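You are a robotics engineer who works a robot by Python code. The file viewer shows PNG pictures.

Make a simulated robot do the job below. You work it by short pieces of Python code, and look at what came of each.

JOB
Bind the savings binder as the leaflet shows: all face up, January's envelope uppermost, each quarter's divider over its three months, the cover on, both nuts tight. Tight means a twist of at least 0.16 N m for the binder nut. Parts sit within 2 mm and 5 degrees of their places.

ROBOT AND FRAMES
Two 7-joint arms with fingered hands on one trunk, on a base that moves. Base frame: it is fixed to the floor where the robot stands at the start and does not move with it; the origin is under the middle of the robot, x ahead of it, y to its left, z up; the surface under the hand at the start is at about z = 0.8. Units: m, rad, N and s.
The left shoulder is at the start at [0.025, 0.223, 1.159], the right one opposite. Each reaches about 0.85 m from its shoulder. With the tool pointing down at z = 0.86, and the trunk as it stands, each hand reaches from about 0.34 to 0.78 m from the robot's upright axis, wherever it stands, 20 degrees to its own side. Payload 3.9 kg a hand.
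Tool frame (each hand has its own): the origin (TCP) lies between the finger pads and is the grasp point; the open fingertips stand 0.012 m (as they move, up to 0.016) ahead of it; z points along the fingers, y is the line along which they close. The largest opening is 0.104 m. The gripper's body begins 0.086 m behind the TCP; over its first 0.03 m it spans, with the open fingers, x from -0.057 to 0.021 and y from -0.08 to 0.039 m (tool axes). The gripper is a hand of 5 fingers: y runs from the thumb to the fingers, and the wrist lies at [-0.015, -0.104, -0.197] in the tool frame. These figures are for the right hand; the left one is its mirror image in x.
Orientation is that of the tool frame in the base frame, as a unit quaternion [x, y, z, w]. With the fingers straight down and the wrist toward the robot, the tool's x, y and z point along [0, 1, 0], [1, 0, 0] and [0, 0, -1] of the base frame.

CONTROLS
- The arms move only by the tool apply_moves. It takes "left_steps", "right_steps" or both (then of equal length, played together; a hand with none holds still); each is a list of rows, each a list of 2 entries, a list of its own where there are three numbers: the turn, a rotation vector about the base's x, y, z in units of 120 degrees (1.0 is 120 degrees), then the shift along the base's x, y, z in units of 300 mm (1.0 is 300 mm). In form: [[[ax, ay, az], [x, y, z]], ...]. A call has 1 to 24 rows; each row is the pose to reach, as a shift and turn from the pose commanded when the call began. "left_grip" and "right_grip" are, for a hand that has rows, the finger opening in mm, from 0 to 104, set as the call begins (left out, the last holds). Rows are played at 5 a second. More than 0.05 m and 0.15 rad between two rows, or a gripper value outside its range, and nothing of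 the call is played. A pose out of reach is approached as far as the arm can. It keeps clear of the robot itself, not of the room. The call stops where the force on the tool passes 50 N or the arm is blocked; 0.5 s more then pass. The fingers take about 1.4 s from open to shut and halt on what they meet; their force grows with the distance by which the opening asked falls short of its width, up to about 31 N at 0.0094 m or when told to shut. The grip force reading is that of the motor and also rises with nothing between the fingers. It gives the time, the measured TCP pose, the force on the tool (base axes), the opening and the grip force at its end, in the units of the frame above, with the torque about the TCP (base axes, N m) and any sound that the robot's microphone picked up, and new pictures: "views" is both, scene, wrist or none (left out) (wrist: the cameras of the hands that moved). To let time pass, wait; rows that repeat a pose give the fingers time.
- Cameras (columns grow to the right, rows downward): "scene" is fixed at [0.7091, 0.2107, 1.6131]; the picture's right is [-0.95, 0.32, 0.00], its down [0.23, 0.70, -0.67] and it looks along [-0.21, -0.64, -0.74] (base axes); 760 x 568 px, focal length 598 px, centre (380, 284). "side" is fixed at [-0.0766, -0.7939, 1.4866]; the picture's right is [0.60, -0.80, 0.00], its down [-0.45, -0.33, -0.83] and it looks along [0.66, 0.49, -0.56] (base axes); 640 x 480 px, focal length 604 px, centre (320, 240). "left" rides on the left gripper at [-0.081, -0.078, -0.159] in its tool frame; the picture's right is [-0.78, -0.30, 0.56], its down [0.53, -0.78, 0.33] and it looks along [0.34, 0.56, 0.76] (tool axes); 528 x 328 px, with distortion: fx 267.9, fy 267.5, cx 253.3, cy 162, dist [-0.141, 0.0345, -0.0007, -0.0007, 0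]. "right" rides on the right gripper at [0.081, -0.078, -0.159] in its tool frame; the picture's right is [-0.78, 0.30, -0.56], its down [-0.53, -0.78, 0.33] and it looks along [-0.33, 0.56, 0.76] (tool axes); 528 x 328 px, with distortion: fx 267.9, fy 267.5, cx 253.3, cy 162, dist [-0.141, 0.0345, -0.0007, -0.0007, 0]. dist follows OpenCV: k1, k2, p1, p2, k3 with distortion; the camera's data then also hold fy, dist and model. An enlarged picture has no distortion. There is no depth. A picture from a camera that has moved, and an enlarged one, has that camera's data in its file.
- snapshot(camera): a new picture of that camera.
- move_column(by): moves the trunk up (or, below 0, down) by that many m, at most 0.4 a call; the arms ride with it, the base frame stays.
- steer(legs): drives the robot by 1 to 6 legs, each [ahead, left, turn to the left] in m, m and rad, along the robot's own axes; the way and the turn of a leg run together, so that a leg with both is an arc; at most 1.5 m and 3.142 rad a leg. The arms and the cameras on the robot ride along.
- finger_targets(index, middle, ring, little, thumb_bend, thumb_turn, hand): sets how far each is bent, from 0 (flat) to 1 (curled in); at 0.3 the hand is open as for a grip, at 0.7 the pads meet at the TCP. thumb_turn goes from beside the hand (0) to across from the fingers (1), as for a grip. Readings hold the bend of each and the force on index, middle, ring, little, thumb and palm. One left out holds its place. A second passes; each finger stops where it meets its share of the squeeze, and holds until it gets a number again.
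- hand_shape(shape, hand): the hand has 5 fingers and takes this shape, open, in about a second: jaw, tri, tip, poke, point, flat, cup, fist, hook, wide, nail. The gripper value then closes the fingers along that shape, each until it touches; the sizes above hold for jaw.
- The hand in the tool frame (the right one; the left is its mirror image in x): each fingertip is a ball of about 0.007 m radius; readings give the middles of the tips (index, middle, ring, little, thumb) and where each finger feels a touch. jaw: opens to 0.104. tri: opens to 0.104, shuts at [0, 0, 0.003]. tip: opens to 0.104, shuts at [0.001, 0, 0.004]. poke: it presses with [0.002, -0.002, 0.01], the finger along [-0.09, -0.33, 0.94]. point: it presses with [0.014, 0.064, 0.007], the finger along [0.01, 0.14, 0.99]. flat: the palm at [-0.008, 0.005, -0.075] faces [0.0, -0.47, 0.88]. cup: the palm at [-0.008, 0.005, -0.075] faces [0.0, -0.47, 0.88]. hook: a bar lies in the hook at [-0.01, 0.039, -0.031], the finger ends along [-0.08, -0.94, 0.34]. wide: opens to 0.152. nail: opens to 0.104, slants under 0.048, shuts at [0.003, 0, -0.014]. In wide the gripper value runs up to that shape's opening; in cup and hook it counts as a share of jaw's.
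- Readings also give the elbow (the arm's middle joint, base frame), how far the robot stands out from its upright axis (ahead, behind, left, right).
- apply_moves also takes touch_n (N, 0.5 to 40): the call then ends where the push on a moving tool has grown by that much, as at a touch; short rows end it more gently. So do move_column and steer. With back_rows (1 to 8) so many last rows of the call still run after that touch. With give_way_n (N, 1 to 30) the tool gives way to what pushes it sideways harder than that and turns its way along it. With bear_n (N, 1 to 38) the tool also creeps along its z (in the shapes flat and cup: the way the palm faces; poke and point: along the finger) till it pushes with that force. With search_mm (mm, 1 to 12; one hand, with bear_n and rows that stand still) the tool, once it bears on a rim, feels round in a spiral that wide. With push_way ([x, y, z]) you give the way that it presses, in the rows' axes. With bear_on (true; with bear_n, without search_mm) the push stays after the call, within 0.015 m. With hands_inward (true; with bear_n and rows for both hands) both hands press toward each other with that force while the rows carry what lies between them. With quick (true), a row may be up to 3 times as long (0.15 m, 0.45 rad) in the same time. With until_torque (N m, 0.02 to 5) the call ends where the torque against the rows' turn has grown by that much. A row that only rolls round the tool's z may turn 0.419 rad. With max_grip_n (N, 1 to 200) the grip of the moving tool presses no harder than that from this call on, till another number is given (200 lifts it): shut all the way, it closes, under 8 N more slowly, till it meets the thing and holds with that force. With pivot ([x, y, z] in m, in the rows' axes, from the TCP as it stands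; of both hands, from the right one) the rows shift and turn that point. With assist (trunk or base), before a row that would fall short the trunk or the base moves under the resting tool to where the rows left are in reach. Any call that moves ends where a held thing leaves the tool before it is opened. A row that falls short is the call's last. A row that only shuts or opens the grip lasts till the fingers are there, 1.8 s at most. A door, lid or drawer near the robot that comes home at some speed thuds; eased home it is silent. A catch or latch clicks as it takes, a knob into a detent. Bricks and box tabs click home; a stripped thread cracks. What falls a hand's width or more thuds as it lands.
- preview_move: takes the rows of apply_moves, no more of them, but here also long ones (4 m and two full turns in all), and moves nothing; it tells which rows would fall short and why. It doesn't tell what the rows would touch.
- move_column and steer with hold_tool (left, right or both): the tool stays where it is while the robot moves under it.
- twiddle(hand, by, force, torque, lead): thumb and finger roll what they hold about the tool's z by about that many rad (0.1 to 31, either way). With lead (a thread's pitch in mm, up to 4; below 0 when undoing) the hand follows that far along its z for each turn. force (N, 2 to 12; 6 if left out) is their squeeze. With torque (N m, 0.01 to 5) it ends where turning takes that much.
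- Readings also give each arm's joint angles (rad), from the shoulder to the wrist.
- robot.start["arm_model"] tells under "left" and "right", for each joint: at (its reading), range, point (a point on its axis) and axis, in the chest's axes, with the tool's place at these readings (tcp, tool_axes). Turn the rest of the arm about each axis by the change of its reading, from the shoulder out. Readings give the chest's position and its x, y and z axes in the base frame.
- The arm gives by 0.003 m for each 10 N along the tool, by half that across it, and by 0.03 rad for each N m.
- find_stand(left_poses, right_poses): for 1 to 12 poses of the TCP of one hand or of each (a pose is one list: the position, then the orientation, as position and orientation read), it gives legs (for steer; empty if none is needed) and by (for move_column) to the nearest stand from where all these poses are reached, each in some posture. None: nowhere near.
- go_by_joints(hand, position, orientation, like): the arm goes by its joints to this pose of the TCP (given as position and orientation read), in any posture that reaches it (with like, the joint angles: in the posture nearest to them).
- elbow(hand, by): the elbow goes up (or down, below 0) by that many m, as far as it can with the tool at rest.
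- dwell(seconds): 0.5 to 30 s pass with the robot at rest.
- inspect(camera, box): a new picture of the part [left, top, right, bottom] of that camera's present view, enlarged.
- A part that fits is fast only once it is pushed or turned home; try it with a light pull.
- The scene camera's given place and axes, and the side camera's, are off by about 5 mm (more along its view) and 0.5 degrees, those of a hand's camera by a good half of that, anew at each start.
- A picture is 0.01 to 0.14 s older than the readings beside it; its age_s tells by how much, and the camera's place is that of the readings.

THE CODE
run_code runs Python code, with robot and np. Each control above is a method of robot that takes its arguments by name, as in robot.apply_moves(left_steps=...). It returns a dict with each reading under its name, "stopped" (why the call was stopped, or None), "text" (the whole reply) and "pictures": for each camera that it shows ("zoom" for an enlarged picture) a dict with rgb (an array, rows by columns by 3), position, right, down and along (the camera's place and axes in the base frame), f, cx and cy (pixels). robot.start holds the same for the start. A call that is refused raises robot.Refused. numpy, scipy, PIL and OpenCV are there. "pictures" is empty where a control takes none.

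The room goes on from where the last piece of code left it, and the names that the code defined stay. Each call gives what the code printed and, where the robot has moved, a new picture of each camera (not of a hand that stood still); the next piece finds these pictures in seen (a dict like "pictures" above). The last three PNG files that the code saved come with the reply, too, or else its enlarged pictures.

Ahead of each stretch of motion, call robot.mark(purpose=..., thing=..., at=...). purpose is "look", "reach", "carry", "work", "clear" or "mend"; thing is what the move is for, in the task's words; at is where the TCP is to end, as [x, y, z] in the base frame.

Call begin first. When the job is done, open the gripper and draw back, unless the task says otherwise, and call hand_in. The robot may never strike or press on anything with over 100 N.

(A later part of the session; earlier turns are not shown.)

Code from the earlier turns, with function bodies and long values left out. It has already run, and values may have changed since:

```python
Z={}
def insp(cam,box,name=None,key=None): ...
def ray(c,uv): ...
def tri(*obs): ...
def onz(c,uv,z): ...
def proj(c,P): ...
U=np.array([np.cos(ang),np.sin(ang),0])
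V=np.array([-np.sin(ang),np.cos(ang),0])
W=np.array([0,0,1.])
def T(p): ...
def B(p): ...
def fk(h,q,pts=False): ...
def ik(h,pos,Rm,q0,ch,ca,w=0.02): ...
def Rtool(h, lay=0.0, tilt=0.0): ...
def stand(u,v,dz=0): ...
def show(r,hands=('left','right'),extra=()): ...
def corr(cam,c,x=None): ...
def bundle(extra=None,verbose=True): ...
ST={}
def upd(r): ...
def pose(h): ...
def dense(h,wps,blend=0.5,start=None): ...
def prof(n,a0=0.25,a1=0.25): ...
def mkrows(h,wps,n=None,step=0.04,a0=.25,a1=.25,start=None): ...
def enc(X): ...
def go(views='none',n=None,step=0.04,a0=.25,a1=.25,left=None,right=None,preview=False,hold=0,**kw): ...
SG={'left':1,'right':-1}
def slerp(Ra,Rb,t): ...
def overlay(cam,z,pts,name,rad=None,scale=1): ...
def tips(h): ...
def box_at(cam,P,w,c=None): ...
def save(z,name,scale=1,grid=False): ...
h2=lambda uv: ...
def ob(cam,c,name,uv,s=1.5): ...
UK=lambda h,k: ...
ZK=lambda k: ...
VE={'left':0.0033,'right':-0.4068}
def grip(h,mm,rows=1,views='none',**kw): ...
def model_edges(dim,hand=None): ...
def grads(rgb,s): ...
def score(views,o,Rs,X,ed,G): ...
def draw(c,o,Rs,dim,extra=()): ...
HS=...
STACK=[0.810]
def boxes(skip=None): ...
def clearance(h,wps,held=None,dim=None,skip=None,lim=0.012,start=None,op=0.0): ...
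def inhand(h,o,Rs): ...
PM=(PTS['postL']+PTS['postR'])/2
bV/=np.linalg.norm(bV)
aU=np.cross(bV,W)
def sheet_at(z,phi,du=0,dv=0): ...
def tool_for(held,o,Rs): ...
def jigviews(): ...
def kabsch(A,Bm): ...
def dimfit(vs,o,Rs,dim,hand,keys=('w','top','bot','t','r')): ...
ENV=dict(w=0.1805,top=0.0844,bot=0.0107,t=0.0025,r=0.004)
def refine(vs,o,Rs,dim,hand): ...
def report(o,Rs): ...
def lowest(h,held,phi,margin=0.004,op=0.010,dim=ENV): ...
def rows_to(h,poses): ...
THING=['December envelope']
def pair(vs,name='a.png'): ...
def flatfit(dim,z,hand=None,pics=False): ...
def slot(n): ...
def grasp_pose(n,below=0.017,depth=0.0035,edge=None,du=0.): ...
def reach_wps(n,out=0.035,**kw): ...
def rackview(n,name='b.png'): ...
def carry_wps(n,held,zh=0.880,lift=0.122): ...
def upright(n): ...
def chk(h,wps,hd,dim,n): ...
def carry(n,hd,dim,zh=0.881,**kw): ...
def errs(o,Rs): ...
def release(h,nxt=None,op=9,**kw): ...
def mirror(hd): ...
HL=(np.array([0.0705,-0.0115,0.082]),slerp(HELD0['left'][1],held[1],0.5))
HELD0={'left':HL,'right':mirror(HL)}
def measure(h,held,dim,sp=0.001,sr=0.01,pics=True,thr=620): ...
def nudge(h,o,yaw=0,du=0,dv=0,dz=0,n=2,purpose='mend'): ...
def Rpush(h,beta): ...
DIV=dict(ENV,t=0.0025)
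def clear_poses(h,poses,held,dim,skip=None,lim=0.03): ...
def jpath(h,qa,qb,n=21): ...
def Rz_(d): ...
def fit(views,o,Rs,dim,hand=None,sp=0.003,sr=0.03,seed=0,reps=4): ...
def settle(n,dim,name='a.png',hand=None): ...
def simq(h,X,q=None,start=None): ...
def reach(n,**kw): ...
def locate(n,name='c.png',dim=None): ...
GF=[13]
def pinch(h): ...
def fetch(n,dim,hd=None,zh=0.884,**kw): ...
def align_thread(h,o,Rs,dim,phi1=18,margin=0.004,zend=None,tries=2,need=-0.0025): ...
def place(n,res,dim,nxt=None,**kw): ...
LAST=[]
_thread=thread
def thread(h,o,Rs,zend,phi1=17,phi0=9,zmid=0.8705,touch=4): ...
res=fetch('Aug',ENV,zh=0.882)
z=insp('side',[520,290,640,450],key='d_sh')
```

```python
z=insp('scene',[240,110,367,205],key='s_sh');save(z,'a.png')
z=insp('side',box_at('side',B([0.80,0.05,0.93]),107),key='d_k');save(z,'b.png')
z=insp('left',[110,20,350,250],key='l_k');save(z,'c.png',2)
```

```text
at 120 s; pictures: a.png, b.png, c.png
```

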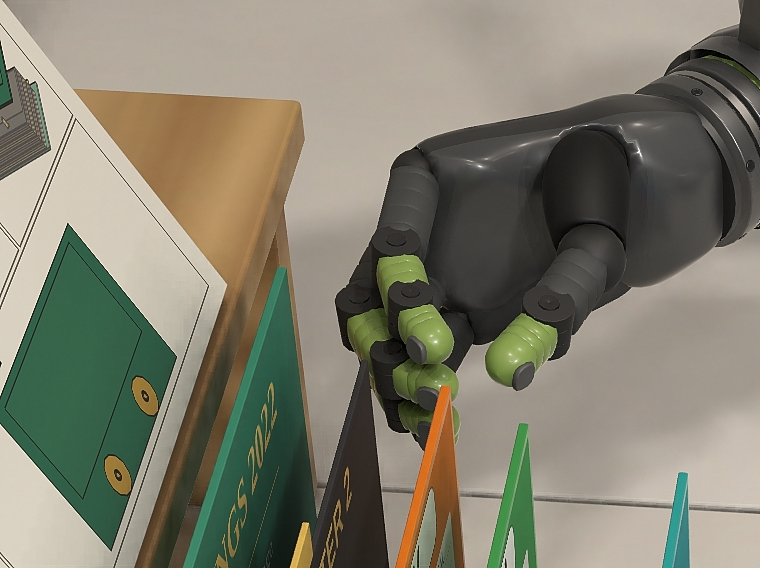

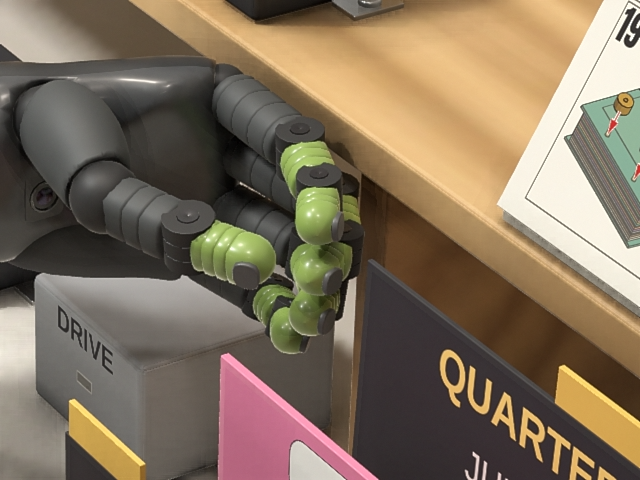

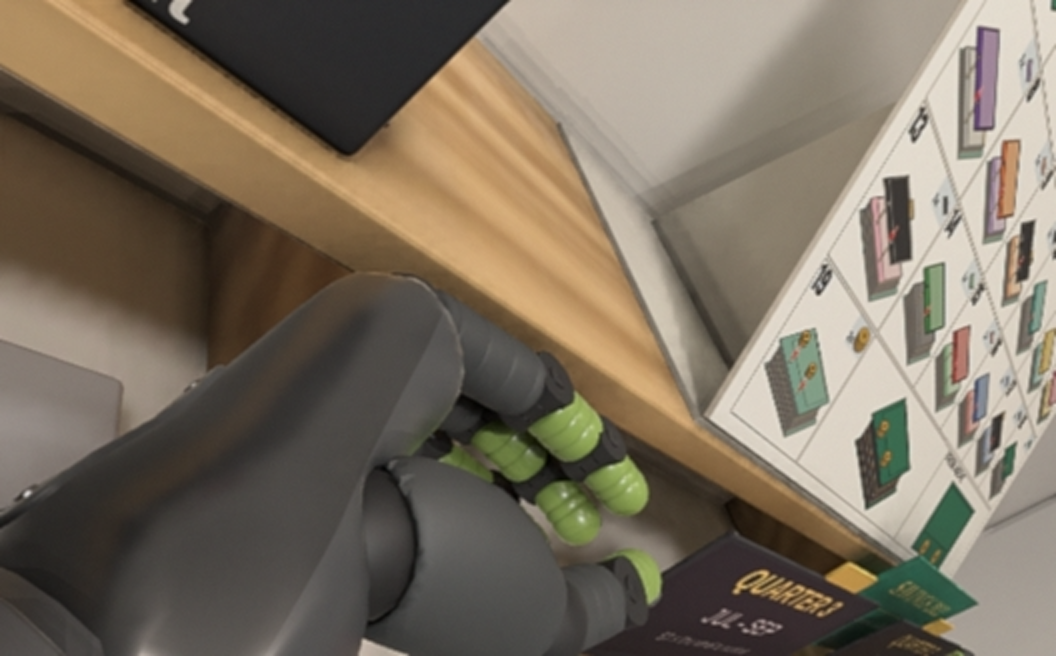

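```python
C=lambda cam,k:corr(cam,Z[k])
print('shelf top corner',[ (T(p_),e) for p_,e in [tri((C('scene','s_sh'),(298,102)),(C('right','r_sh'),h2((427,240))))]])
print('shelf low corner',[ (T(p_),e) for p_,e in [tri((C('scene','s_sh'),(303,141)),(C('right','r_sh'),h2((473,284))))]])
print('leaflet R corner',T(tri((C('scene','s_sh'),(227,284)),(C('side','d_sh'),(463,103)))[0]))
print('leaflet L corner',T(tri((C('left','l_k'),h2((706,414))),(C('side','d_k'),(499,208)))[0]))
def tl_(h,p_): 
    p,Rm=pose(h);return Rm.T@(p_-p)
for n,a_,b_ in [('idx DIP',(377,188),(318,173)),('idx PIP',(306,274),(300,128)),('thumb IP',(572,244),(187,211))]:
    print('L',n,tl_('left',tri((C('scene','s_k'),a_),(C('side','d_k'),b_))[0]))
for n,a_,b_ in [('idx DIP',(410,292),(424,220)),('idx PIP',(396,239),(487,244)),('thumb IP',(548,301),(362,282))]:
    print('R',n,tl_('right',tri((C('scene','s_sh'),a_),(C('side','d_sh'),b_))[0]))
def onplane(c,uv,p_,n_):
    o_,d=ray(c,uv);return o_+d*((p_-o_)@n_)/(d@n_)
p,Rm=pose('right')
print('R mid PIP',tl_('right',onplane(C('scene','s_sh'),(358,298),p+Rm[:,0]*(-0.011+0.008),Rm[:,0])),ST['right_fingertips'])
for zz in (0.94,0.945,0.95,0.96):
    print(zz,T(onz(C('scene','s_k'),(277,230),zz)),T(onz(C('scene','s_k'),(258,230),zz)))
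print('Q3 TL',T(tri((C('left','l_k'),h2((735,535))),(C('side','d_k'),(370,261)))[0]))
print('Jul TR',T(tri((C('scene','s_sh'),(445,387)),(C('side','d_sh'),(300,158)))[0]),'Q2 TR',T(tri((C('scene','s_sh'),(365,362)),(C('side','d_sh'),(342,125)))[0]),'Cov TR',T(tri((C('scene','s_sh'),(282,268)),(C('side','d_sh'),(411,70)))[0]),'Cov BR',T(onplane(C('side','d_sh'),(371,238),B([0.8,0,0]),U)))
print('Mar TR',T(tri((C('scene','s_sh'),(524,424)),(C('side','d_sh'),(244,184)))[0]),'Jun TR',T(tri((C('scene','s_sh'),(683,473)),(C('side','d_sh'),(156,253)))[0]))
```

```text
shelf top corner [(array([ 0.8185, -0.5388,  0.9601]), [0.0002, 0.0002])]
shelf low corner [(array([ 0.8185, -0.5387,  0.9457]), [0.0002, 0.0002])]
leaflet R corner [ 0.821  -0.4304  0.9653]
leaflet L corner [ 0.8243 -0.0083  0.9648]
L idx DIP [-0.0156  0.0196 -0.0095]
L idx PIP [-0.0181  0.0284 -0.0333]
L thumb IP [-0.0106 -0.0237 -0.017 ]
R idx DIP [ 0.0144  0.0193 -0.0119]
R idx PIP [ 0.0175  0.0273 -0.0357]
R thumb IP [ 0.0083 -0.0232 -0.0193]
R mid PIP [-0.003   0.0404 -0.0314] [[0.0059, 0.0114, 0.0038], [-0.011, 0.0107, 0.0035], [-0.028, 0.0115, 0.0002], [-0.0415, 0.0159, -0.0122], [0.0001, -0.0126, 0.0033]]
0.94 [0.8234 0.0542 0.94  ] [0.8275 0.0545 0.94  ]
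0.945 [0.8216 0.0573 0.945 ] [0.8257 0.0576 0.945 ]
0.95 [0.8197 0.0603 0.95  ] [0.8238 0.0606 0.95  ]
0.96 [0.8161 0.0664 0.96  ] [0.8201 0.0668 0.96  ]
Q3 TL [ 0.7794 -0.0056  0.9575]
Jul TR [ 0.7517 -0.4078  0.9481] Q2 TR [ 0.7754 -0.4075  0.9559] Cov TR [ 0.7996 -0.4161  0.9825] Cov BR [ 0.8    -0.4204  0.8859]
Mar TR [ 0.727  -0.4019  0.9402] Jun TR [ 0.6791 -0.4026  0.9244]
at 120 s; pictures: none, as the robot has not moved
```

```python
HS[1]=[.007,.015,-.011,.0085];HS[2]=[.009,.024,-.035,.009];HS[3]=[.011,.026,-.055,.009];HS[4]=[.012,.029,-.078,.011];HS[8]=[-.011,.0365,-.031,.009];HS[9]=[-.011,.034,-.055,.009];HS[10]=[-.011,.031,-.082,.011]
_boxes=boxes
SHIFT={'Q3':(0.002,-0.009),'Mar':(0,0.005),'Jun':(0,0.004)}
def boxes(skip=None):
    bx=_boxes(skip)
    bx['shelf']=([.8185,-.54,.945],[1.1,-.2,.9605]);bx['shelfL']=([.8205,-.2,.945],[1.1,2,.9605])
    bx['leaf1']=([.821,-.431,.96],[1.1,-.005,.975]);bx['leaf1b']=([.829,-.431,.975],[1.1,-.005,1.0]);bx['leaf2']=([.846,-.431,1.0],[1.1,-.005,1.1]);bx['legR']=([.827,-.54,.8],[1.1,-.523,.95])
    for n,(du,dv) in SHIFT.items():
        if n in bx: bx[n]=tuple(np.array(x)+[du,dv,0] for x in bx[n])
    return bx
r=reach('Jul',depth=0.0025,edge=-0.4075)
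```

```text
clear {'hand-Mar': (1.8, 1.0, 19), 'hand-Q2': (-3.8, 1.0, 6), 'hand-Cov': (6.0, 1.0, 7)}
sim J6 max -1.02 err 0.0000 elbow zmin 0.979 end [ 0.5   0.54 -0.29  0.98  2.28 -1.02 -0.18]
t 121.3 stopped None
right T [ 0.751  -0.4054  0.9304] q [0.59, 0.39, 0.59, -0.39] F [ 1.1 -0.8  0.4] M [-0.01  0.01 -0.01] open 0.0085 gf 0.1 ff [0.0, 0.6, 0.0, 0.1, 0.0, 0.0]
   j [0.485, 0.541, -0.276, 1.011, 2.271, -1.004, -0.169] elb [ 0.35  -0.567  0.976]
err [-0.4861 -0.3808 -1.2   ]
at 121 s; pictures: scene, right, side, b.png
```

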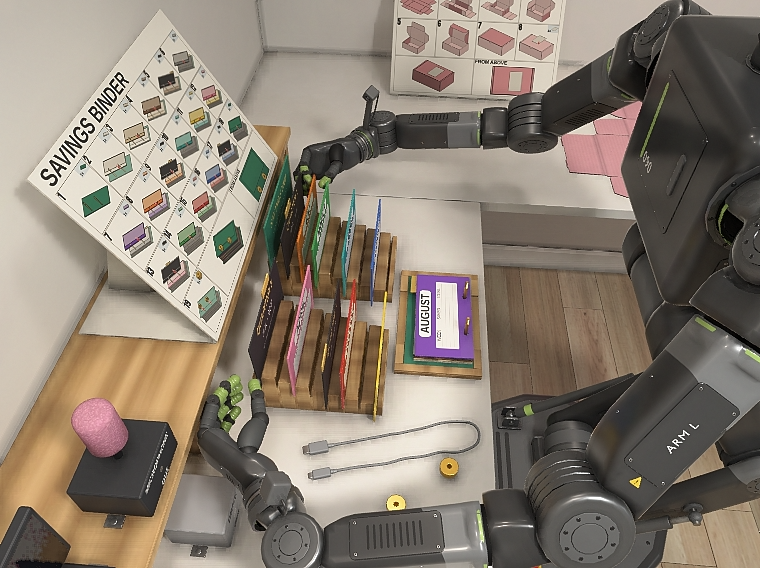

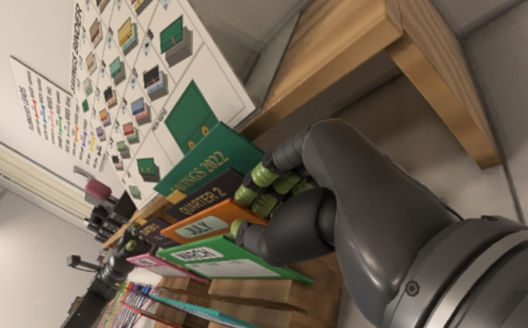

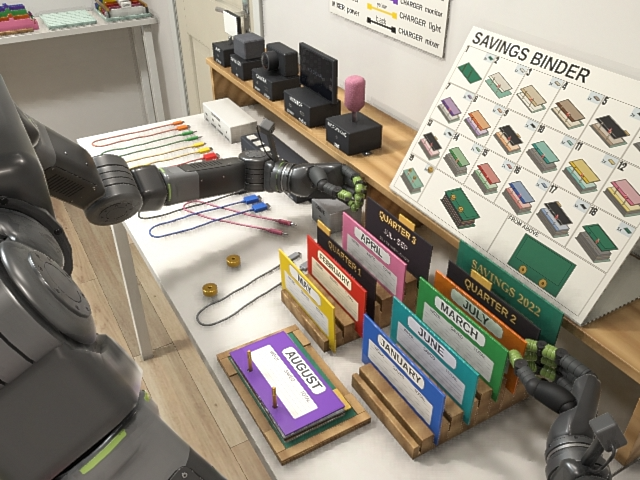

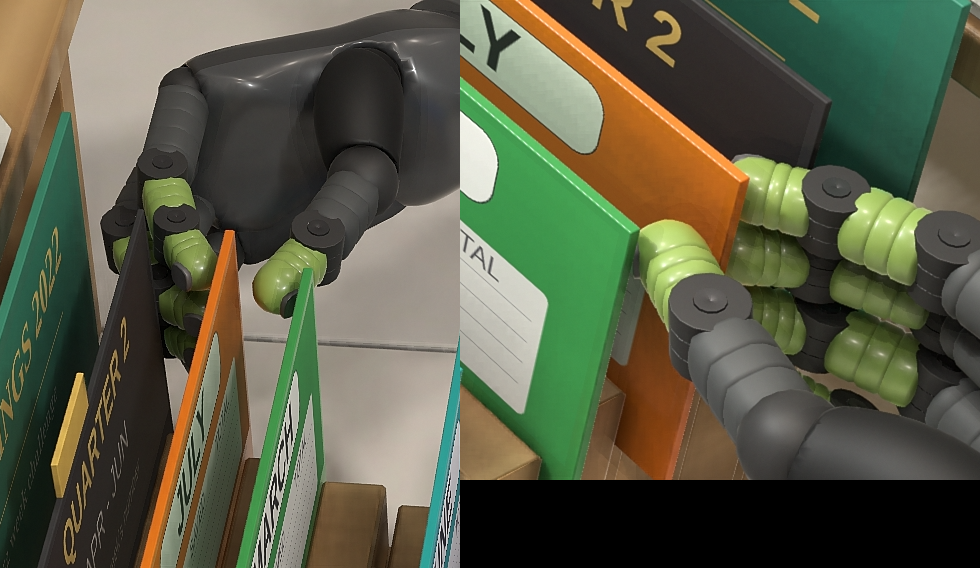

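```python
SHIFT['Q2']=(0.002,0.005)
def release(h,nxt=None,op=9,**kw):
    p,Rm=pose(h);s=SG[h];wps=[(p+V*s*0.04+W*0.003,Rm,0.015)]
    if nxt:
        _,k=slot(nxt);pg,Rg=grasp_pose(nxt,**kw);g=T(pg);vo=VE[h]+s*0.04;g[0]=min(g[0],0.765)
        wps+=[(B([0.56,vo-s*0.008,max(0.897,g[2]-0.01)]),slerp(Rm,Rg,0.5),0.04),(B([g[0],vo,g[2]]),Rg)]
        print('clear',{k:v for k,v in clearance(h,wps,lim=0.008,op=op/1000).items() if v[1]>0.1})
        X=mkrows(h,wps,None,0.04,.3,.25)
        Q=simq(h,X)
        if Q[:,5].max()>-0.2: print('WRIST RISK: short release');return release(h,None,op)
    else: X=np.array([np.r_[V*s*d+W*dz,0,0,0] for d,dz in((.006,.001),(.022,.002),(.04,.003))])
    X=np.vstack([np.zeros(6),X])
    robot.mark(purpose='clear',thing=THING[0],at=wps[-1][0].tolist())
    r=robot.apply_moves(**{h+'_steps':enc(X),h+'_grip':op});upd(r);show(r,(h,))
    s_=[l for l in r['text'].split('\n') if 'sound' in l or 'hear' in l]
    if s_:print(s_)
    return r
res=fetch('Jul',ENV,zh=0.883)
if res: ok=place('Jul',res,ENV,'Jun')
```

```text
clear {}
sim J6 max -0.54 err 0.0000 elbow zmin 0.979 end [ 0.43  1.08 -0.98  1.96  1.83 -0.64  1.73]
pinch [6.4, 2.9, 4.1, 0.0, 11.6, 0.1] 0.0 [[0.0061, 0.0012, 0.004], [-0.0109, 0.0002, 0.0042], [-0.0279, 0.0008, 0.0008], None, [-0.0003, -0.0015, 0.003]] None
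t 126.8 stopped None
right T [ 0.5356 -0.2877  0.8961] q [0.692, -0.067, 0.221, -0.684] F [ 0.  -0.3 -0.2] M [ 0.02 -0.    0.01] open 0.0 gf 12.8 ff [8.7, 3.4, 1.5, 0.1, 13.2, 0.0]
   j [0.497, 1.1, -1.052, 1.972, 1.864, -0.616, 1.733] elb [ 0.289 -0.688  1.079]
[[0.0068, 0.0004, 0.0045], [-0.01, -0.0005, 0.0034], [-0.027, -0.0011, 0.0007], None, [-0.0002, -0.0017, 0.0028]]
[[0.0067, 0.0054, 0.0049], [-0.0108, 0.0056, 0.004], [-0.0267, 0.0037, -0.0001], [-0.0431, 0.0018, -0.0117], [0.0014, -0.0074, 0.0028]]
score 898 holes-posts mm L [-3.9  1.8 25.1] R [-1.6  1.9 21.9] phi 8.9 psi 2.3 yaw 1.6
(array([-0.0702, -0.0047,  0.0873]), array([[ 0.9974, -0.0353,  0.0626],
       [ 0.0621, -0.0145, -0.998 ],
       [ 0.0361,  0.9993, -0.0122]]))
score 952 holes-posts mm L [ 0.4 -1.   5.6] R [ 0.4 -1.   5.9] phi 9.1 psi -0.3 yaw 0.1
 in-hand change mm [ 1.3 -0.1 -1.3] deg [-0.1  0.  -0.1] [0.0067, 0.0054, 0.0049]
zend 0.852
t 129.9 stopped None
right T [ 0.5322 -0.2898  0.8712] q [0.706, -0.02, 0.281, -0.65] F [-0.4  0.2 -0.3] M [-0.04  0.   -0.04] open 0.0 gf 12.9 ff [8.8, 3.2, 1.6, 0.0, 13.6, 0.0]
   j [0.414, 1.105, -1.063, 1.981, 1.754, -0.443, 1.641] elb [ 0.278 -0.688  1.072]
score 841 holes-posts mm L [ -0.8  -0.2 -11.7] R [ -0.7  -0.1 -12.5] phi 17.7 psi 0.6 yaw 0.1
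threaded True
clear {}
sim J6 max -0.46 err 0.0000 elbow zmin 0.973 end [ 0.27  0.67 -0.23  1.14  2.43 -1.04 -0.26]
t 134.3 stopped None
right T [ 0.681  -0.4478  0.9087] q [0.588, 0.393, 0.588, -0.393] F [-0.3  1.   0.8] M [-0.    0.03  0.  ] open 0.0093 gf 0.1 ff [0.0, 0.1, 0.0, 0.0, 0.1, 0.0]
   j [0.262, 0.668, -0.216, 1.159, 2.403, -1.037, -0.237] elb [ 0.287 -0.601  0.971]
lying: score 959 mid z 0.8278 holes-posts mm L [  0.2  -1.  -37.3] R [ -1.4  -0.9 -37.3] phi -0.0 psi -0.0 yaw -1.1
Jul stack top 0.8292
at 134 s; pictures: scene, right, side, c.png, a.png
```

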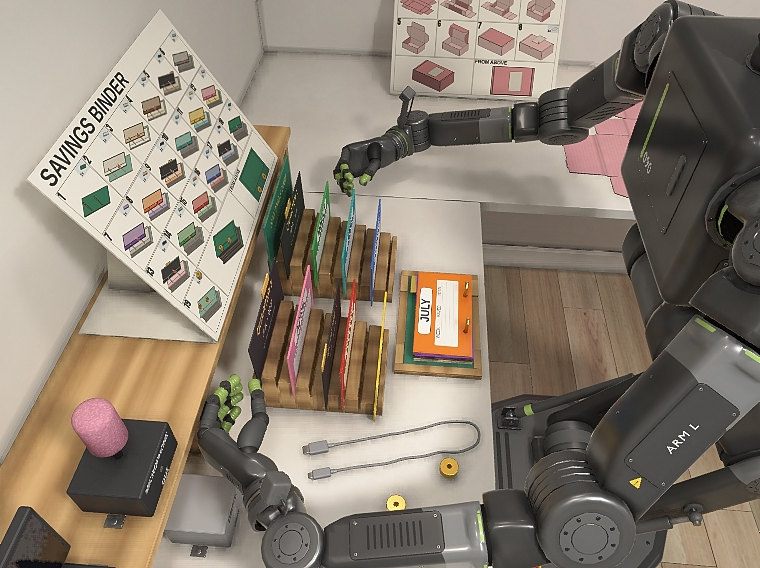

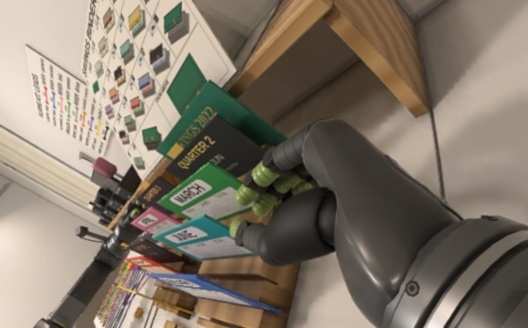

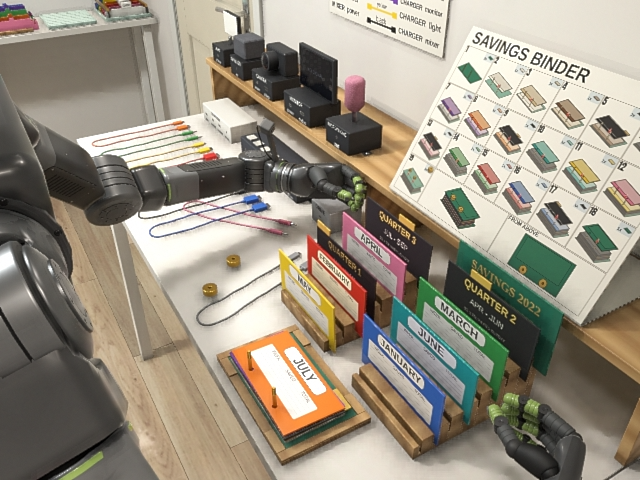

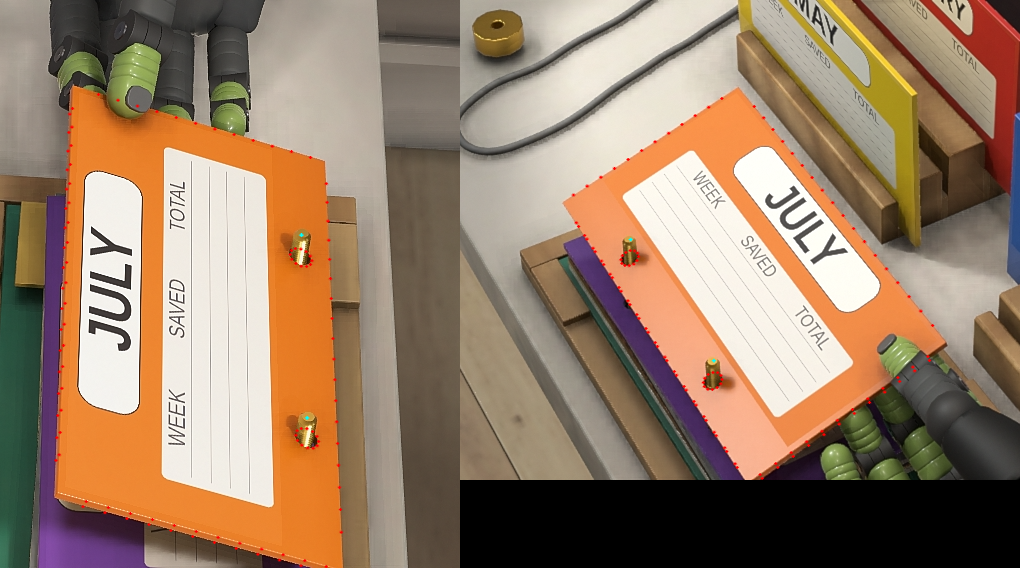

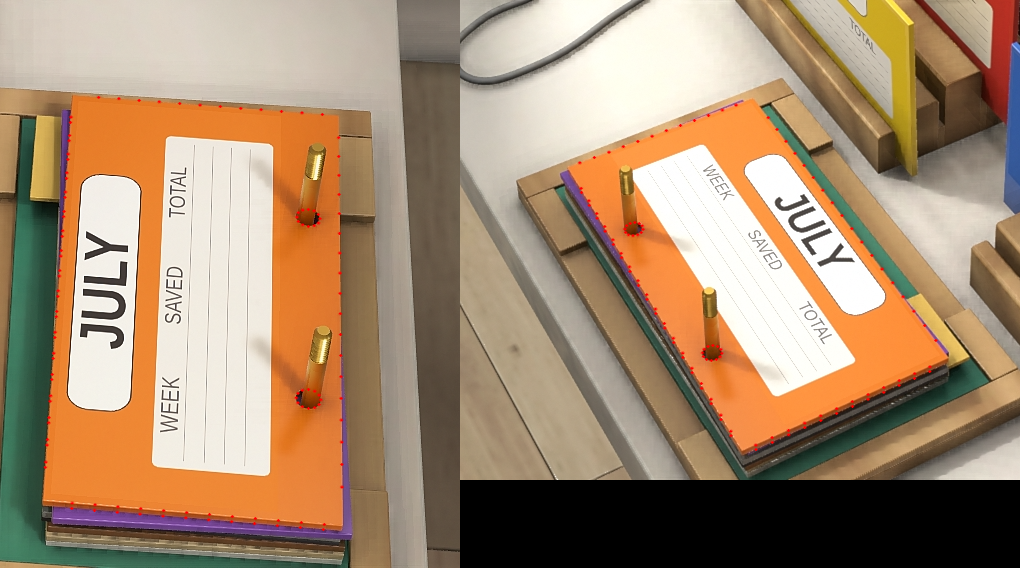

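```python
def release(h,nxt=None,op=9,**kw):
    p,Rm=pose(h);s=SG[h]
    X0=[np.zeros(6)]+[np.r_[V*s*d+U*a_+W*dz,0,0,0] for a_,d,dz in((.006,.004,0),(.016,.012,.001))]
    st=(p+X0[-1][:3],Rm);wps=[(p+V*s*0.042+U*0.018+W*0.004,Rm,0.015)]
    if nxt:
        _,k=slot(nxt);pg,Rg=grasp_pose(nxt,**kw);g=T(pg);vo=VE[h]+s*0.04;g[0]=min(g[0],0.765)
        wps+=[(B([0.56,vo-s*0.008,max(0.897,g[2]-0.01)]),slerp(Rm,Rg,0.5),0.04),(B([g[0],vo,g[2]]),Rg)]
        X=mkrows(h,wps,None,0.04,.08,.25,start=st)
    else: X=mkrows(h,wps,2,0.04,.01,.3,start=st)
    print('clear',{k:v for k,v in clearance(h,wps,lim=0.008,op=op/1000,start=st).items() if v[1]>0.05})
    X[:,:3]+=X0[-1][:3];X=np.vstack([X0,X])
    if nxt:
        Q=simq(h,X)
        if Q[:,5].max()>-0.2: print('WRIST RISK: short release');return release(h,None,op)
    robot.mark(purpose='clear',thing=THING[0],at=wps[-1][0].tolist())
    r=robot.apply_moves(**{h+'_steps':enc(X),h+'_grip':op});upd(r);show(r,(h,))
    s_=[l for l in r['text'].split('\n') if 'sound' in l or 'hear' in l]
    if s_:print(s_)
    return r
r=reach('Q3',depth=0.004,edge=-0.0056,below=0.026,du=-0.0001)
```

```text
clear {'hand-legL': (6.8, 0.0, 13), 'hand-rackl7': (6.1, 1.0, 15), 'hand-shelfL': (-2.7, 0.0, 4)}
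sim J6 max -0.94 err 0.0000 elbow zmin 0.971 end [ 0.56  0.43 -0.31  0.97  2.19 -0.94 -0.16]
t 136.1 stopped None
left T [ 0.7754 -0.0098  0.9305] q [-0.588, -0.395, 0.588, -0.391] F [-0.5  0.5 -0.1] M [-0.02  0.02  0.  ] open 0.01 gf 0.1 ff [0.0, 0.0, 0.0, 0.1, 0.0, 0.0]
   j [0.548, 0.447, -0.325, 0.984, 2.204, -0.927, -0.152] elb [0.371 0.179 0.971]
err [-1.6393 -0.2463 -0.1   ]
at 136 s; pictures: scene, left, side, b.png
```

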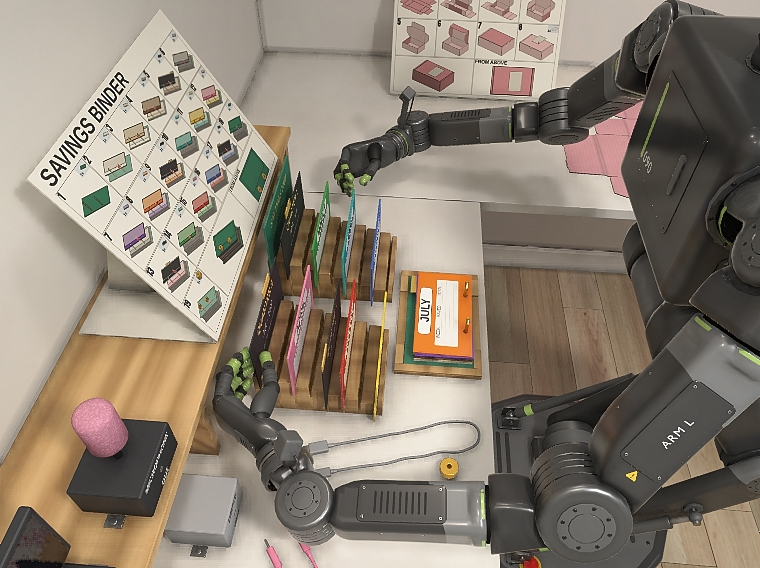

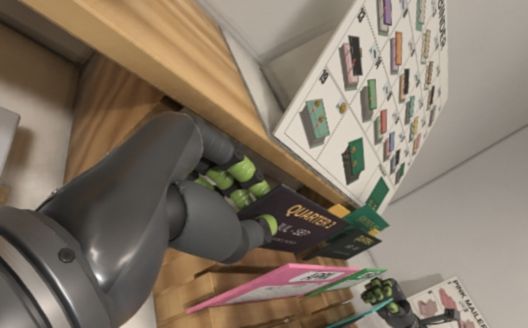

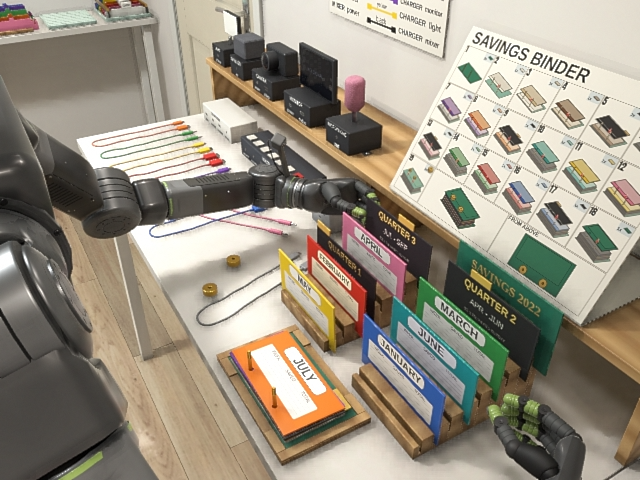

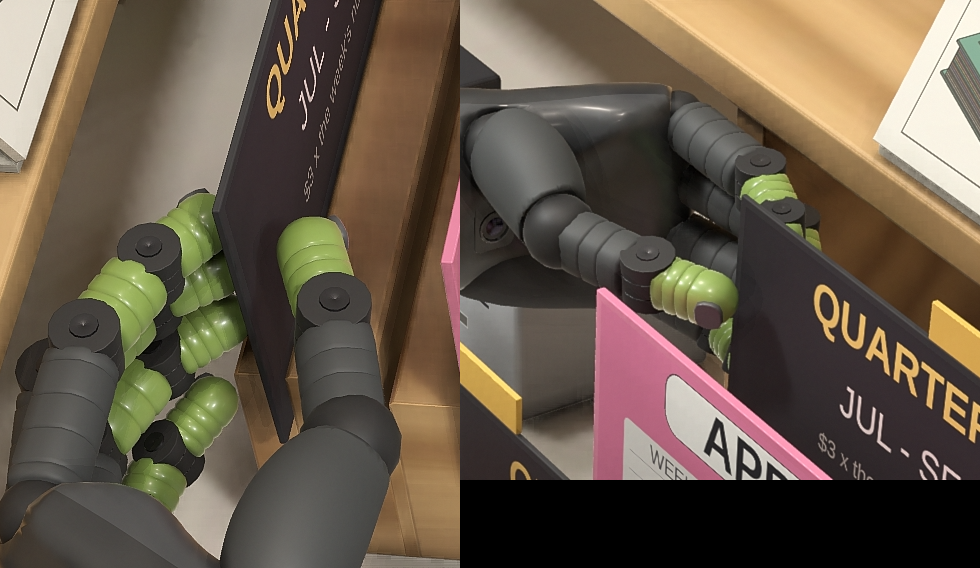

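```python
def carry_wps(n,held,zh=0.880,lift=0.122,slant=False):
    h,k=slot(n);p,Rm=pose(h);Rg=Rtool(h,0,0);ph,Rh=tool_for(held,*sheet_at(zh,9));t=T(p)
    z1=t[2]+lift
    first=[(p+W*lift,Rg,0.022)]
    if slant:
        first=[(p+B([-.003,0,.010]),Rtool(h,-1.5,0),0.005),(p+B([-.009,0,.023]),Rtool(h,-3.5,0),0.006),(p+B([-.016,0,.055]),Rtool(h,-2,0),0.015),(p+B([-.02,0,lift-0.008]),Rg,0.022)]
    return h,first+[(B([0.55,T(ph)[1]+SG[h]*0.012,min(z1-0.012,1.01)]),slerp(Rg,Rh,0.85),0.07),(ph,Rh)]
GF[0]=11
hd=(HELD0['left'][0]+np.array([-0.009,0.002,0]),HELD0['left'][1])
_,wps=carry_wps('Q3',hd,0.885,slant=True)
print(clearance('left',wps,upright('Q3'),DIV,skip='Q3',lim=0.01))
X=mkrows('left',wps,None,0.038,.28,.22);print(T(X[:5,:3]))
```

```text
{'hand-rackl7': (6.0, 0.0, 15), 'hand-shelfL': (5.5, 0.0, 4), 'sheet-rackl6': (7.0, 0.03, 9), 'sheet-rackl7': (-1.5, 0.0, 9)}
[[-0.0018  0.      0.006 ]
 [-0.0067  0.      0.0179]
 [-0.012   0.      0.0366]
 [-0.0163 -0.      0.0622]
 [-0.0188 -0.      0.0948]]
at 136 s; pictures: none, as the robot has not moved
```

```python
res=fetch('Q3',DIV,hd=hd,zh=0.885,slant=True)
if res: ok=place('Q3',res,DIV,'May')
```

```text
clear {}
sim J6 max -0.45 err 0.0000 elbow zmin 0.969 end [ 0.48  1.02 -1.05  2.07  1.49 -0.59  2.08]
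pinch [4.6, 3.4, 1.8, 0.3, 8.6, 0.0] 0.0004 [[-0.0064, 0.001, 0.0036], [0.0109, 0.001, 0.004], [0.0281, 0.0009, -0.0004], None, [-0.0005, -0.0016, 0.0025]] None
t 141.9 stopped None
left T [ 0.5249 -0.1145  0.8982] q [-0.216, -0.674, 0.705, 0.038] F [ 0.3  0.7 -0.6] M [ 0.04  0.01 -0.02] open 0.001 gf 10.7 ff [5.9, 2.7, 0.6, 0.0, 9.3, 0.1]
   j [0.559, 1.049, -1.161, 2.066, 1.527, -0.525, 2.056] elb [0.303 0.319 1.075]
[[-0.0063, 0.0016, 0.0035], [0.0102, 0.0012, 0.0038], [0.026, -0.0023, 0.0], None, [0.0002, -0.0007, 0.0024]]
[[-0.0061, 0.0062, 0.0027], [0.0098, 0.0053, 0.0035], [0.0272, 0.0037, -0.0007], [0.0429, 0.004, -0.0125], [0.0, -0.0071, 0.0018]]
score 868 holes-posts mm L [-3.   3.6 19.4] R [-2.9  3.8 15.1] phi 9.2 psi 3.1 yaw 0.1
(array([ 0.0625, -0.0002,  0.0811]), array([[-0.9946, -0.0458, -0.0937],
       [ 0.0956, -0.0418, -0.9945],
       [ 0.0416, -0.9981,  0.0459]]))
score 861 holes-posts mm L [ 1.4 -0.4  5.3] R [ 1.7 -0.3  5.1] phi 9.2 psi 0.1 yaw 0.2
 in-hand change mm [-0.6 -0.8  0.4] deg [-0.3 -0.2  0.3] [-0.0061, 0.0062, 0.0027]
zend 0.859
t 145.7 stopped None
left T [ 0.5275 -0.1171  0.878 ] q [-0.258, -0.636, 0.727, -0.008] F [-0.4  1.2  0. ] M [ 0.03  0.05 -0.01] open 0.0005 gf 11.0 ff [5.9, 2.6, 0.8, 0.0, 8.9, 0.0]
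   j [0.45, 1.011, -1.136, 1.993, 1.621, -0.386, 1.752] elb [0.293 0.312 1.054]
score 779 holes-posts mm L [-0.1 -0.3 -5.8] R [-0.7 -0.2 -5.7] phi 17.4 psi -0.0 yaw -0.4
threaded True
clear {}
sim J6 max -0.39 err 0.0000 elbow zmin 0.953 end [-0.03  0.62 -0.12  1.42  2.37 -0.93 -0.29]
t 150.1 stopped None
left T [0.6067 0.0425 0.8825] q [0.591, 0.39, -0.59, 0.389] F [-0.2 -0.3 -0.2] M [-0.02  0.    0.01] open 0.009 gf 0.0 ff [0.1, 0.0, 0.1, 0.0, 0.0, 0.0]
   j [-0.021, 0.653, -0.157, 1.426, 2.421, -0.918, -0.311] elb [0.216 0.24  0.96 ]
lying: score 432 mid z 0.8287 holes-posts mm L [  0.1  -3.4 -38.2] R [ -2.5  -3.2 -34.5] phi -2.1 psi -2.7 yaw -1.9
Q3 stack top 0.8297
at 150 s; pictures: scene, left, side, c.png, a.png
```

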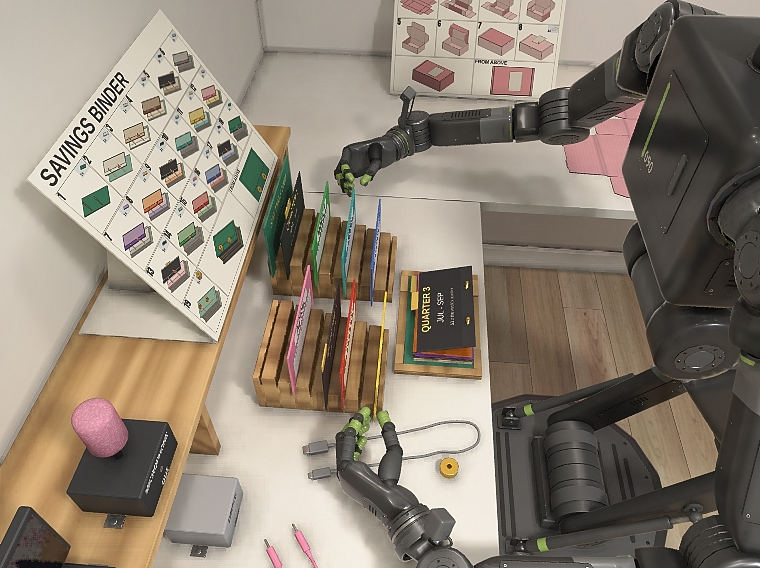

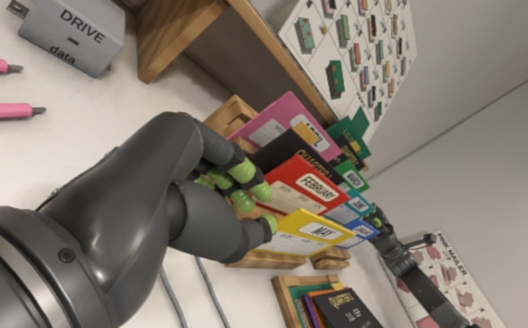

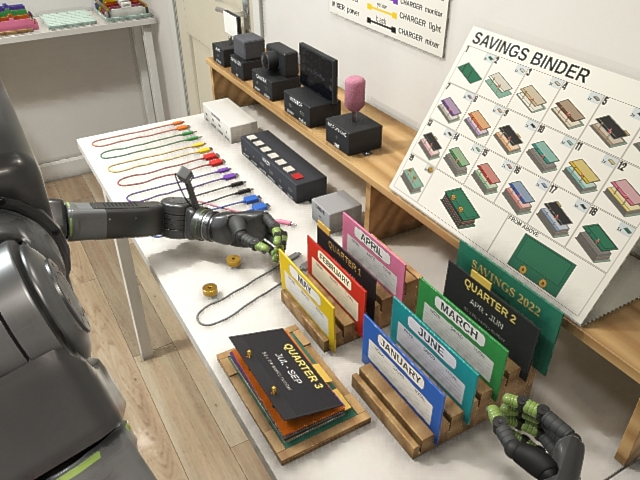

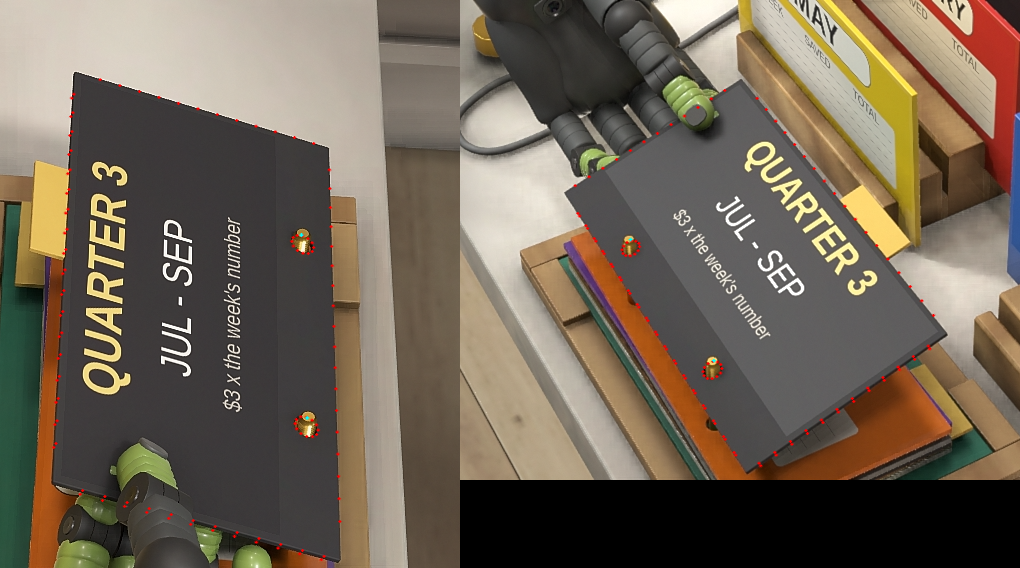

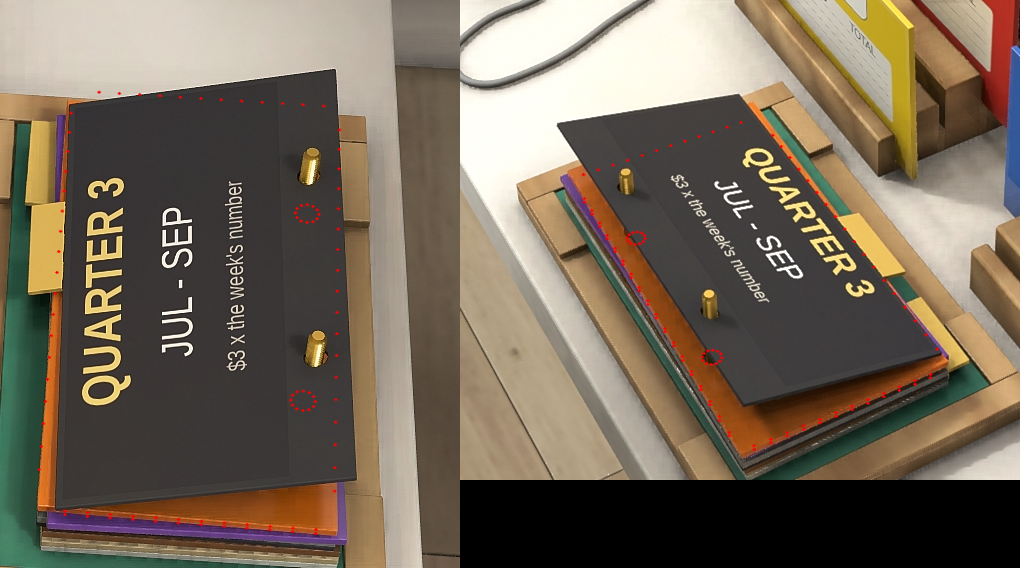

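```python
STACK[0]=0.8292
vs=jigviews();o,Rs=sheet_at(0.853,-16)
o,Rs,sc=fit(vs,o,Rs,DIV,None,0.002,0.03);o,Rs,sc=refine(vs,o,Rs,DIV,None);print(sc);report(o,Rs)
print('far corners z',[(o+Rs@np.array([.0844,b_,-.001]))[2] for b_ in(.09,-.09)])
pair([dict(rgb=draw(c,o,Rs,DIV)) for c in vs])
def push_wps(h,ztop,lay=15,tilt=30,b=0.077,a=0.0,depth=0.013):
    Rp=Rtool(h,lay,tilt);tip=np.array(ST[h+'_fingertips'][3])
    c=PM+aU*a+bV*b*SG[h];c[2]=ztop+0.007
    p1=c+W*0.008-Rp@tip;p2=c-W*depth-Rp@tip
    p,Rm=pose(h)
    return [(B([0.55,T(p)[1]-SG[h]*0.01,0.915]),slerp(Rm,Rp,0.5),0.04),(p1+W*0.012+V*SG[h]*0.015,Rp,0.012),(p1,Rp)],[(p2,Rp)]
w1,w2=push_wps('left',0.855)
print(T(w1[-1][0]),clearance('left',w1+w2,lim=0.015,op=0.009))
S=HS.copy();S[:,0]*=-1;S[:19,1]+=.0045
Pw=T(S[:,:3]@w2[0][1].T+w2[0][0]);print(np.c_[Pw[:,:2],Pw[:,2]-S[:,3]][[0,5,11,12,13,15,16,17,18,19]])
Q=simq('left',mkrows('left',w1+w2))
go(left=w1,preview=True)
```

```text
770.4001145070232
holes-posts mm L [ -1.3   0.3 -10.7] R [ -0.8   0.4 -11.8] phi -15.3 psi 0.8 yaw 0.4
far corners z [np.float64(0.8317782468022984), np.float64(0.8293459834676433)]
[ 0.4643 -0.1575  0.9031] {'hand-table': (7.9, 0.0, 26), 'hand-stack': (12.8, 1.0, 15), 'hand-nut2': (14.2, 0.0, 23), 'hand-pL': (-3.1, 1.0, 5)}
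[[ 0.4762 -0.164   0.8752]
 [ 0.4724 -0.1555  0.861 ]
 [ 0.4691 -0.1435  0.8487]
 [ 0.483  -0.1349  0.8492]
 [ 0.5021 -0.1167  0.8539]
 [ 0.4673 -0.1256  0.842 ]
 [ 0.4795 -0.113   0.8441]
 [ 0.4892 -0.0978  0.8484]
 [ 0.488  -0.0652  0.865 ]
 [ 0.4562 -0.1601  0.8748]]
sim J6 max -0.31 err 0.0000 elbow zmin 0.948 end [-0.19  0.61 -0.51  2.3   0.64 -0.8   1.21]
10 every row is in reach
left fingertips at the last pose, as now bent (base frame): [[0.376, -0.335, 0.904], [0.376, -0.326, 0.89], [0.378, -0.315, 0.878], [0.386, -0.297, 0.871], [0.356, -0.323, 0.906]]
at 150 s; pictures: scene, side, a.png
```

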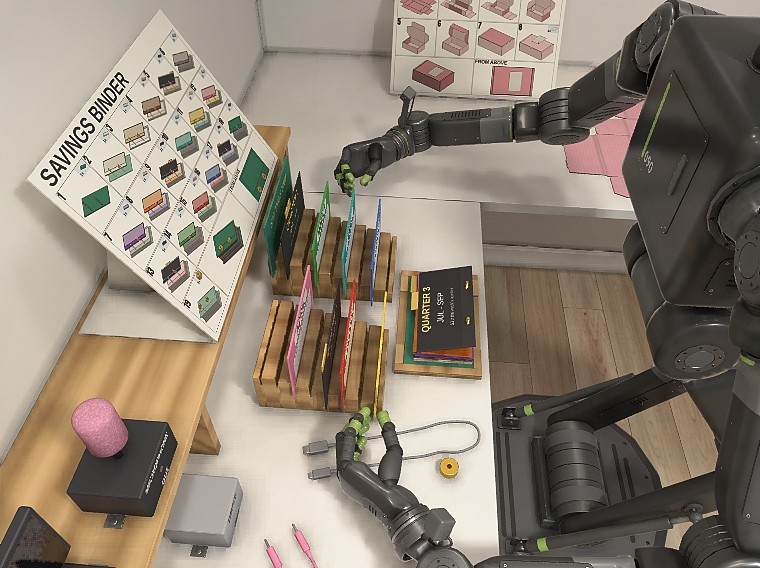

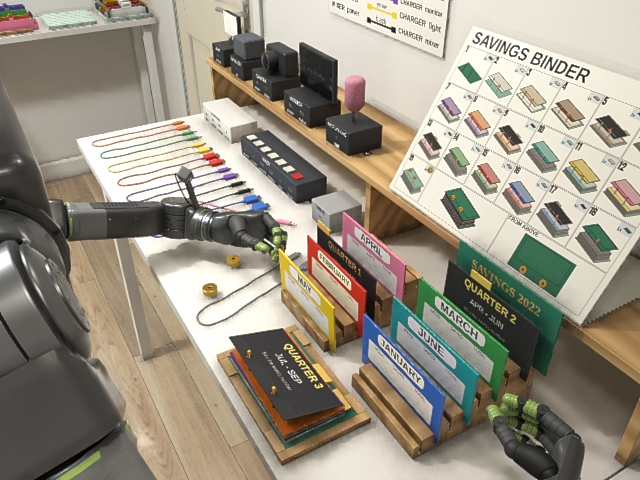

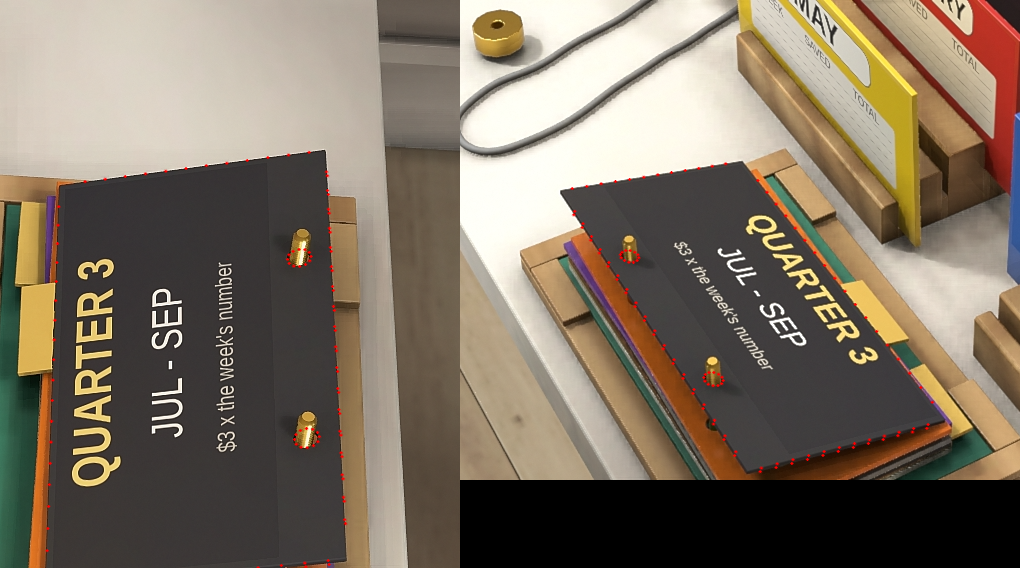

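```python
def push_wps(h,ztop,lay=5,tilt=18,b=0.081,a=-0.001,depth=0.010):
    Rp=Rtool(h,lay,tilt);tip=np.array(ST[h+'_fingertips'][3])
    c=PM+aU*a+bV*b*SG[h];c[2]=ztop+0.007
    p1=c+W*0.006-Rp@tip;p2=c-W*depth+aU*0.005-Rp@tip
    p,Rm=pose(h)
    return [(B([0.53,T(p)[1]-SG[h]*0.01,0.92]),slerp(Rm,Rp,0.6),0.04),(p1+W*0.012+V*SG[h]*0.015,Rp,0.012),(p1,Rp)],[(p2,Rp)]
w1,w2=push_wps('left',0.856)
c=clearance('left',w1+w2,lim=0.015,op=0.009);print(T(w1[-1][0]),c)
Pw=T(S[:,:3]@w2[0][1].T+w2[0][0]);print(np.c_[Pw[:,:2],Pw[:,2]-S[:,3]][[0,5,11,12,13,15,16,17,18,19]])
Q=simq('left',mkrows('left',w1+w2));print(Q[:,5].round(2))
if min(v[0] for v in c.values())>2 and Q[:,5].max()<-0.2:
    robot.mark(purpose='mend',thing=THING[0],at=w2[-1][0].tolist())
    r=go(left=w1);show(r,('left',))
    r=go(left=w2,n=4,a0=.1,a1=.1,touch_n=5);show(r,('left',));print(r.get('left_touch'))
    pair(jigviews())
```

```text
[ 0.4582 -0.1465  0.9069] {'hand-table': (7.9, 0.0, 26), 'hand-nut2': (14.2, 0.0, 23), 'hand-pL': (10.3, 1.0, 5)}
[[ 0.475  -0.1521  0.8873]
 [ 0.4736 -0.1469  0.8712]
 [ 0.4723 -0.1378  0.8563]
 [ 0.4855 -0.1283  0.8573]
 [ 0.503  -0.1083  0.8613]
 [ 0.4714 -0.1218  0.8458]
 [ 0.4826 -0.1081  0.8472]
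 [ 0.491  -0.0917  0.8498]
 [ 0.4859 -0.0562  0.8588]
 [ 0.4551 -0.1493  0.8826]]
sim J6 max -0.17 err 0.0000 elbow zmin 0.954 end [-0.39  0.56 -0.37  2.22  1.05 -0.46  0.68]
[-0.88 -0.79 -0.67 -0.52 -0.36 -0.17 -0.36 -0.5  -0.49 -0.46]
at 150 s; pictures: none, as the robot has not moved
```

```python
p,Rm=pose('left')
for lay in (5,20):
  for mid,fr in (((0.56,0.02,0.92),0.9),((0.55,0.0,0.92),0.5),((0.55,0.01,0.915),0.2)):
    w1,w2=push_wps('left',0.856,lay=lay);w1[0]=(B(mid),slerp(Rm,w1[1][1],fr),0.03)
    print(lay,mid,fr,{k:v for k,v in clearance('left',w1+w2,lim=0.012,op=0.009).items() if v[1]>0.02})
    Q=simq('left',mkrows('left',w1+w2));print(Q[:,5].round(2))
```

```text
5 (0.56, 0.02, 0.92) 0.9 {'hand-pL': (10.3, 1.0, 5)}
sim J6 max 0.31 err 0.0000 elbow zmin 0.962 end [ 0.25  1.02 -1.22  2.22  2.34  0.29 -0.26]
[-0.87 -0.76 -0.6  -0.42 -0.27 -0.07  0.14  0.29  0.31  0.29]
5 (0.55, 0.0, 0.92) 0.5 {'hand-pL': (10.3, 1.0, 5)}
sim J6 max -0.23 err 0.0000 elbow zmin 0.955 end [-0.38  0.58 -0.38  2.22  1.04 -0.45  0.7 ]
[-0.87 -0.74 -0.58 -0.41 -0.23 -0.3  -0.47 -0.48 -0.45]
5 (0.55, 0.01, 0.915) 0.2 {'hand-pL': (10.3, 1.0, 5)}
sim J6 max 0.29 err 0.0000 elbow zmin 0.960 end [ 0.18  1.   -1.14  2.22  2.43  0.26 -0.37]
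[-0.88 -0.79 -0.66 -0.51 -0.31 -0.03  0.24  0.29  0.26]
20 (0.56, 0.02, 0.92) 0.9 {'hand-pL': (11.2, 1.0, 5)}
sim J6 max -0.28 err 0.0000 elbow zmin 0.962 end [-0.16  0.75 -0.55  2.24  0.84 -0.54  1.29]
[-0.88 -0.8  -0.67 -0.56 -0.41 -0.28 -0.31 -0.45 -0.56 -0.57 -0.54]
20 (0.55, 0.0, 0.92) 0.5 {'hand-pL': (11.2, 1.0, 5)}
sim J6 max -0.13 err 0.0000 elbow zmin 0.963 end [-0.21  0.69 -0.49  2.24  0.89 -0.59  1.21]
[-0.86 -0.72 -0.53 -0.35 -0.13 -0.41 -0.6  -0.62 -0.59]
20 (0.55, 0.01, 0.915) 0.2 {'hand-pL': (11.2, 1.0, 5)}
sim J6 max -0.22 err 0.0000 elbow zmin 0.954 end [-0.25  0.63 -0.42  2.24  0.92 -0.65  1.13]
[-0.88 -0.78 -0.64 -0.45 -0.22 -0.43 -0.65 -0.68 -0.65]
at 150 s; pictures: none, as the robot has not moved
```

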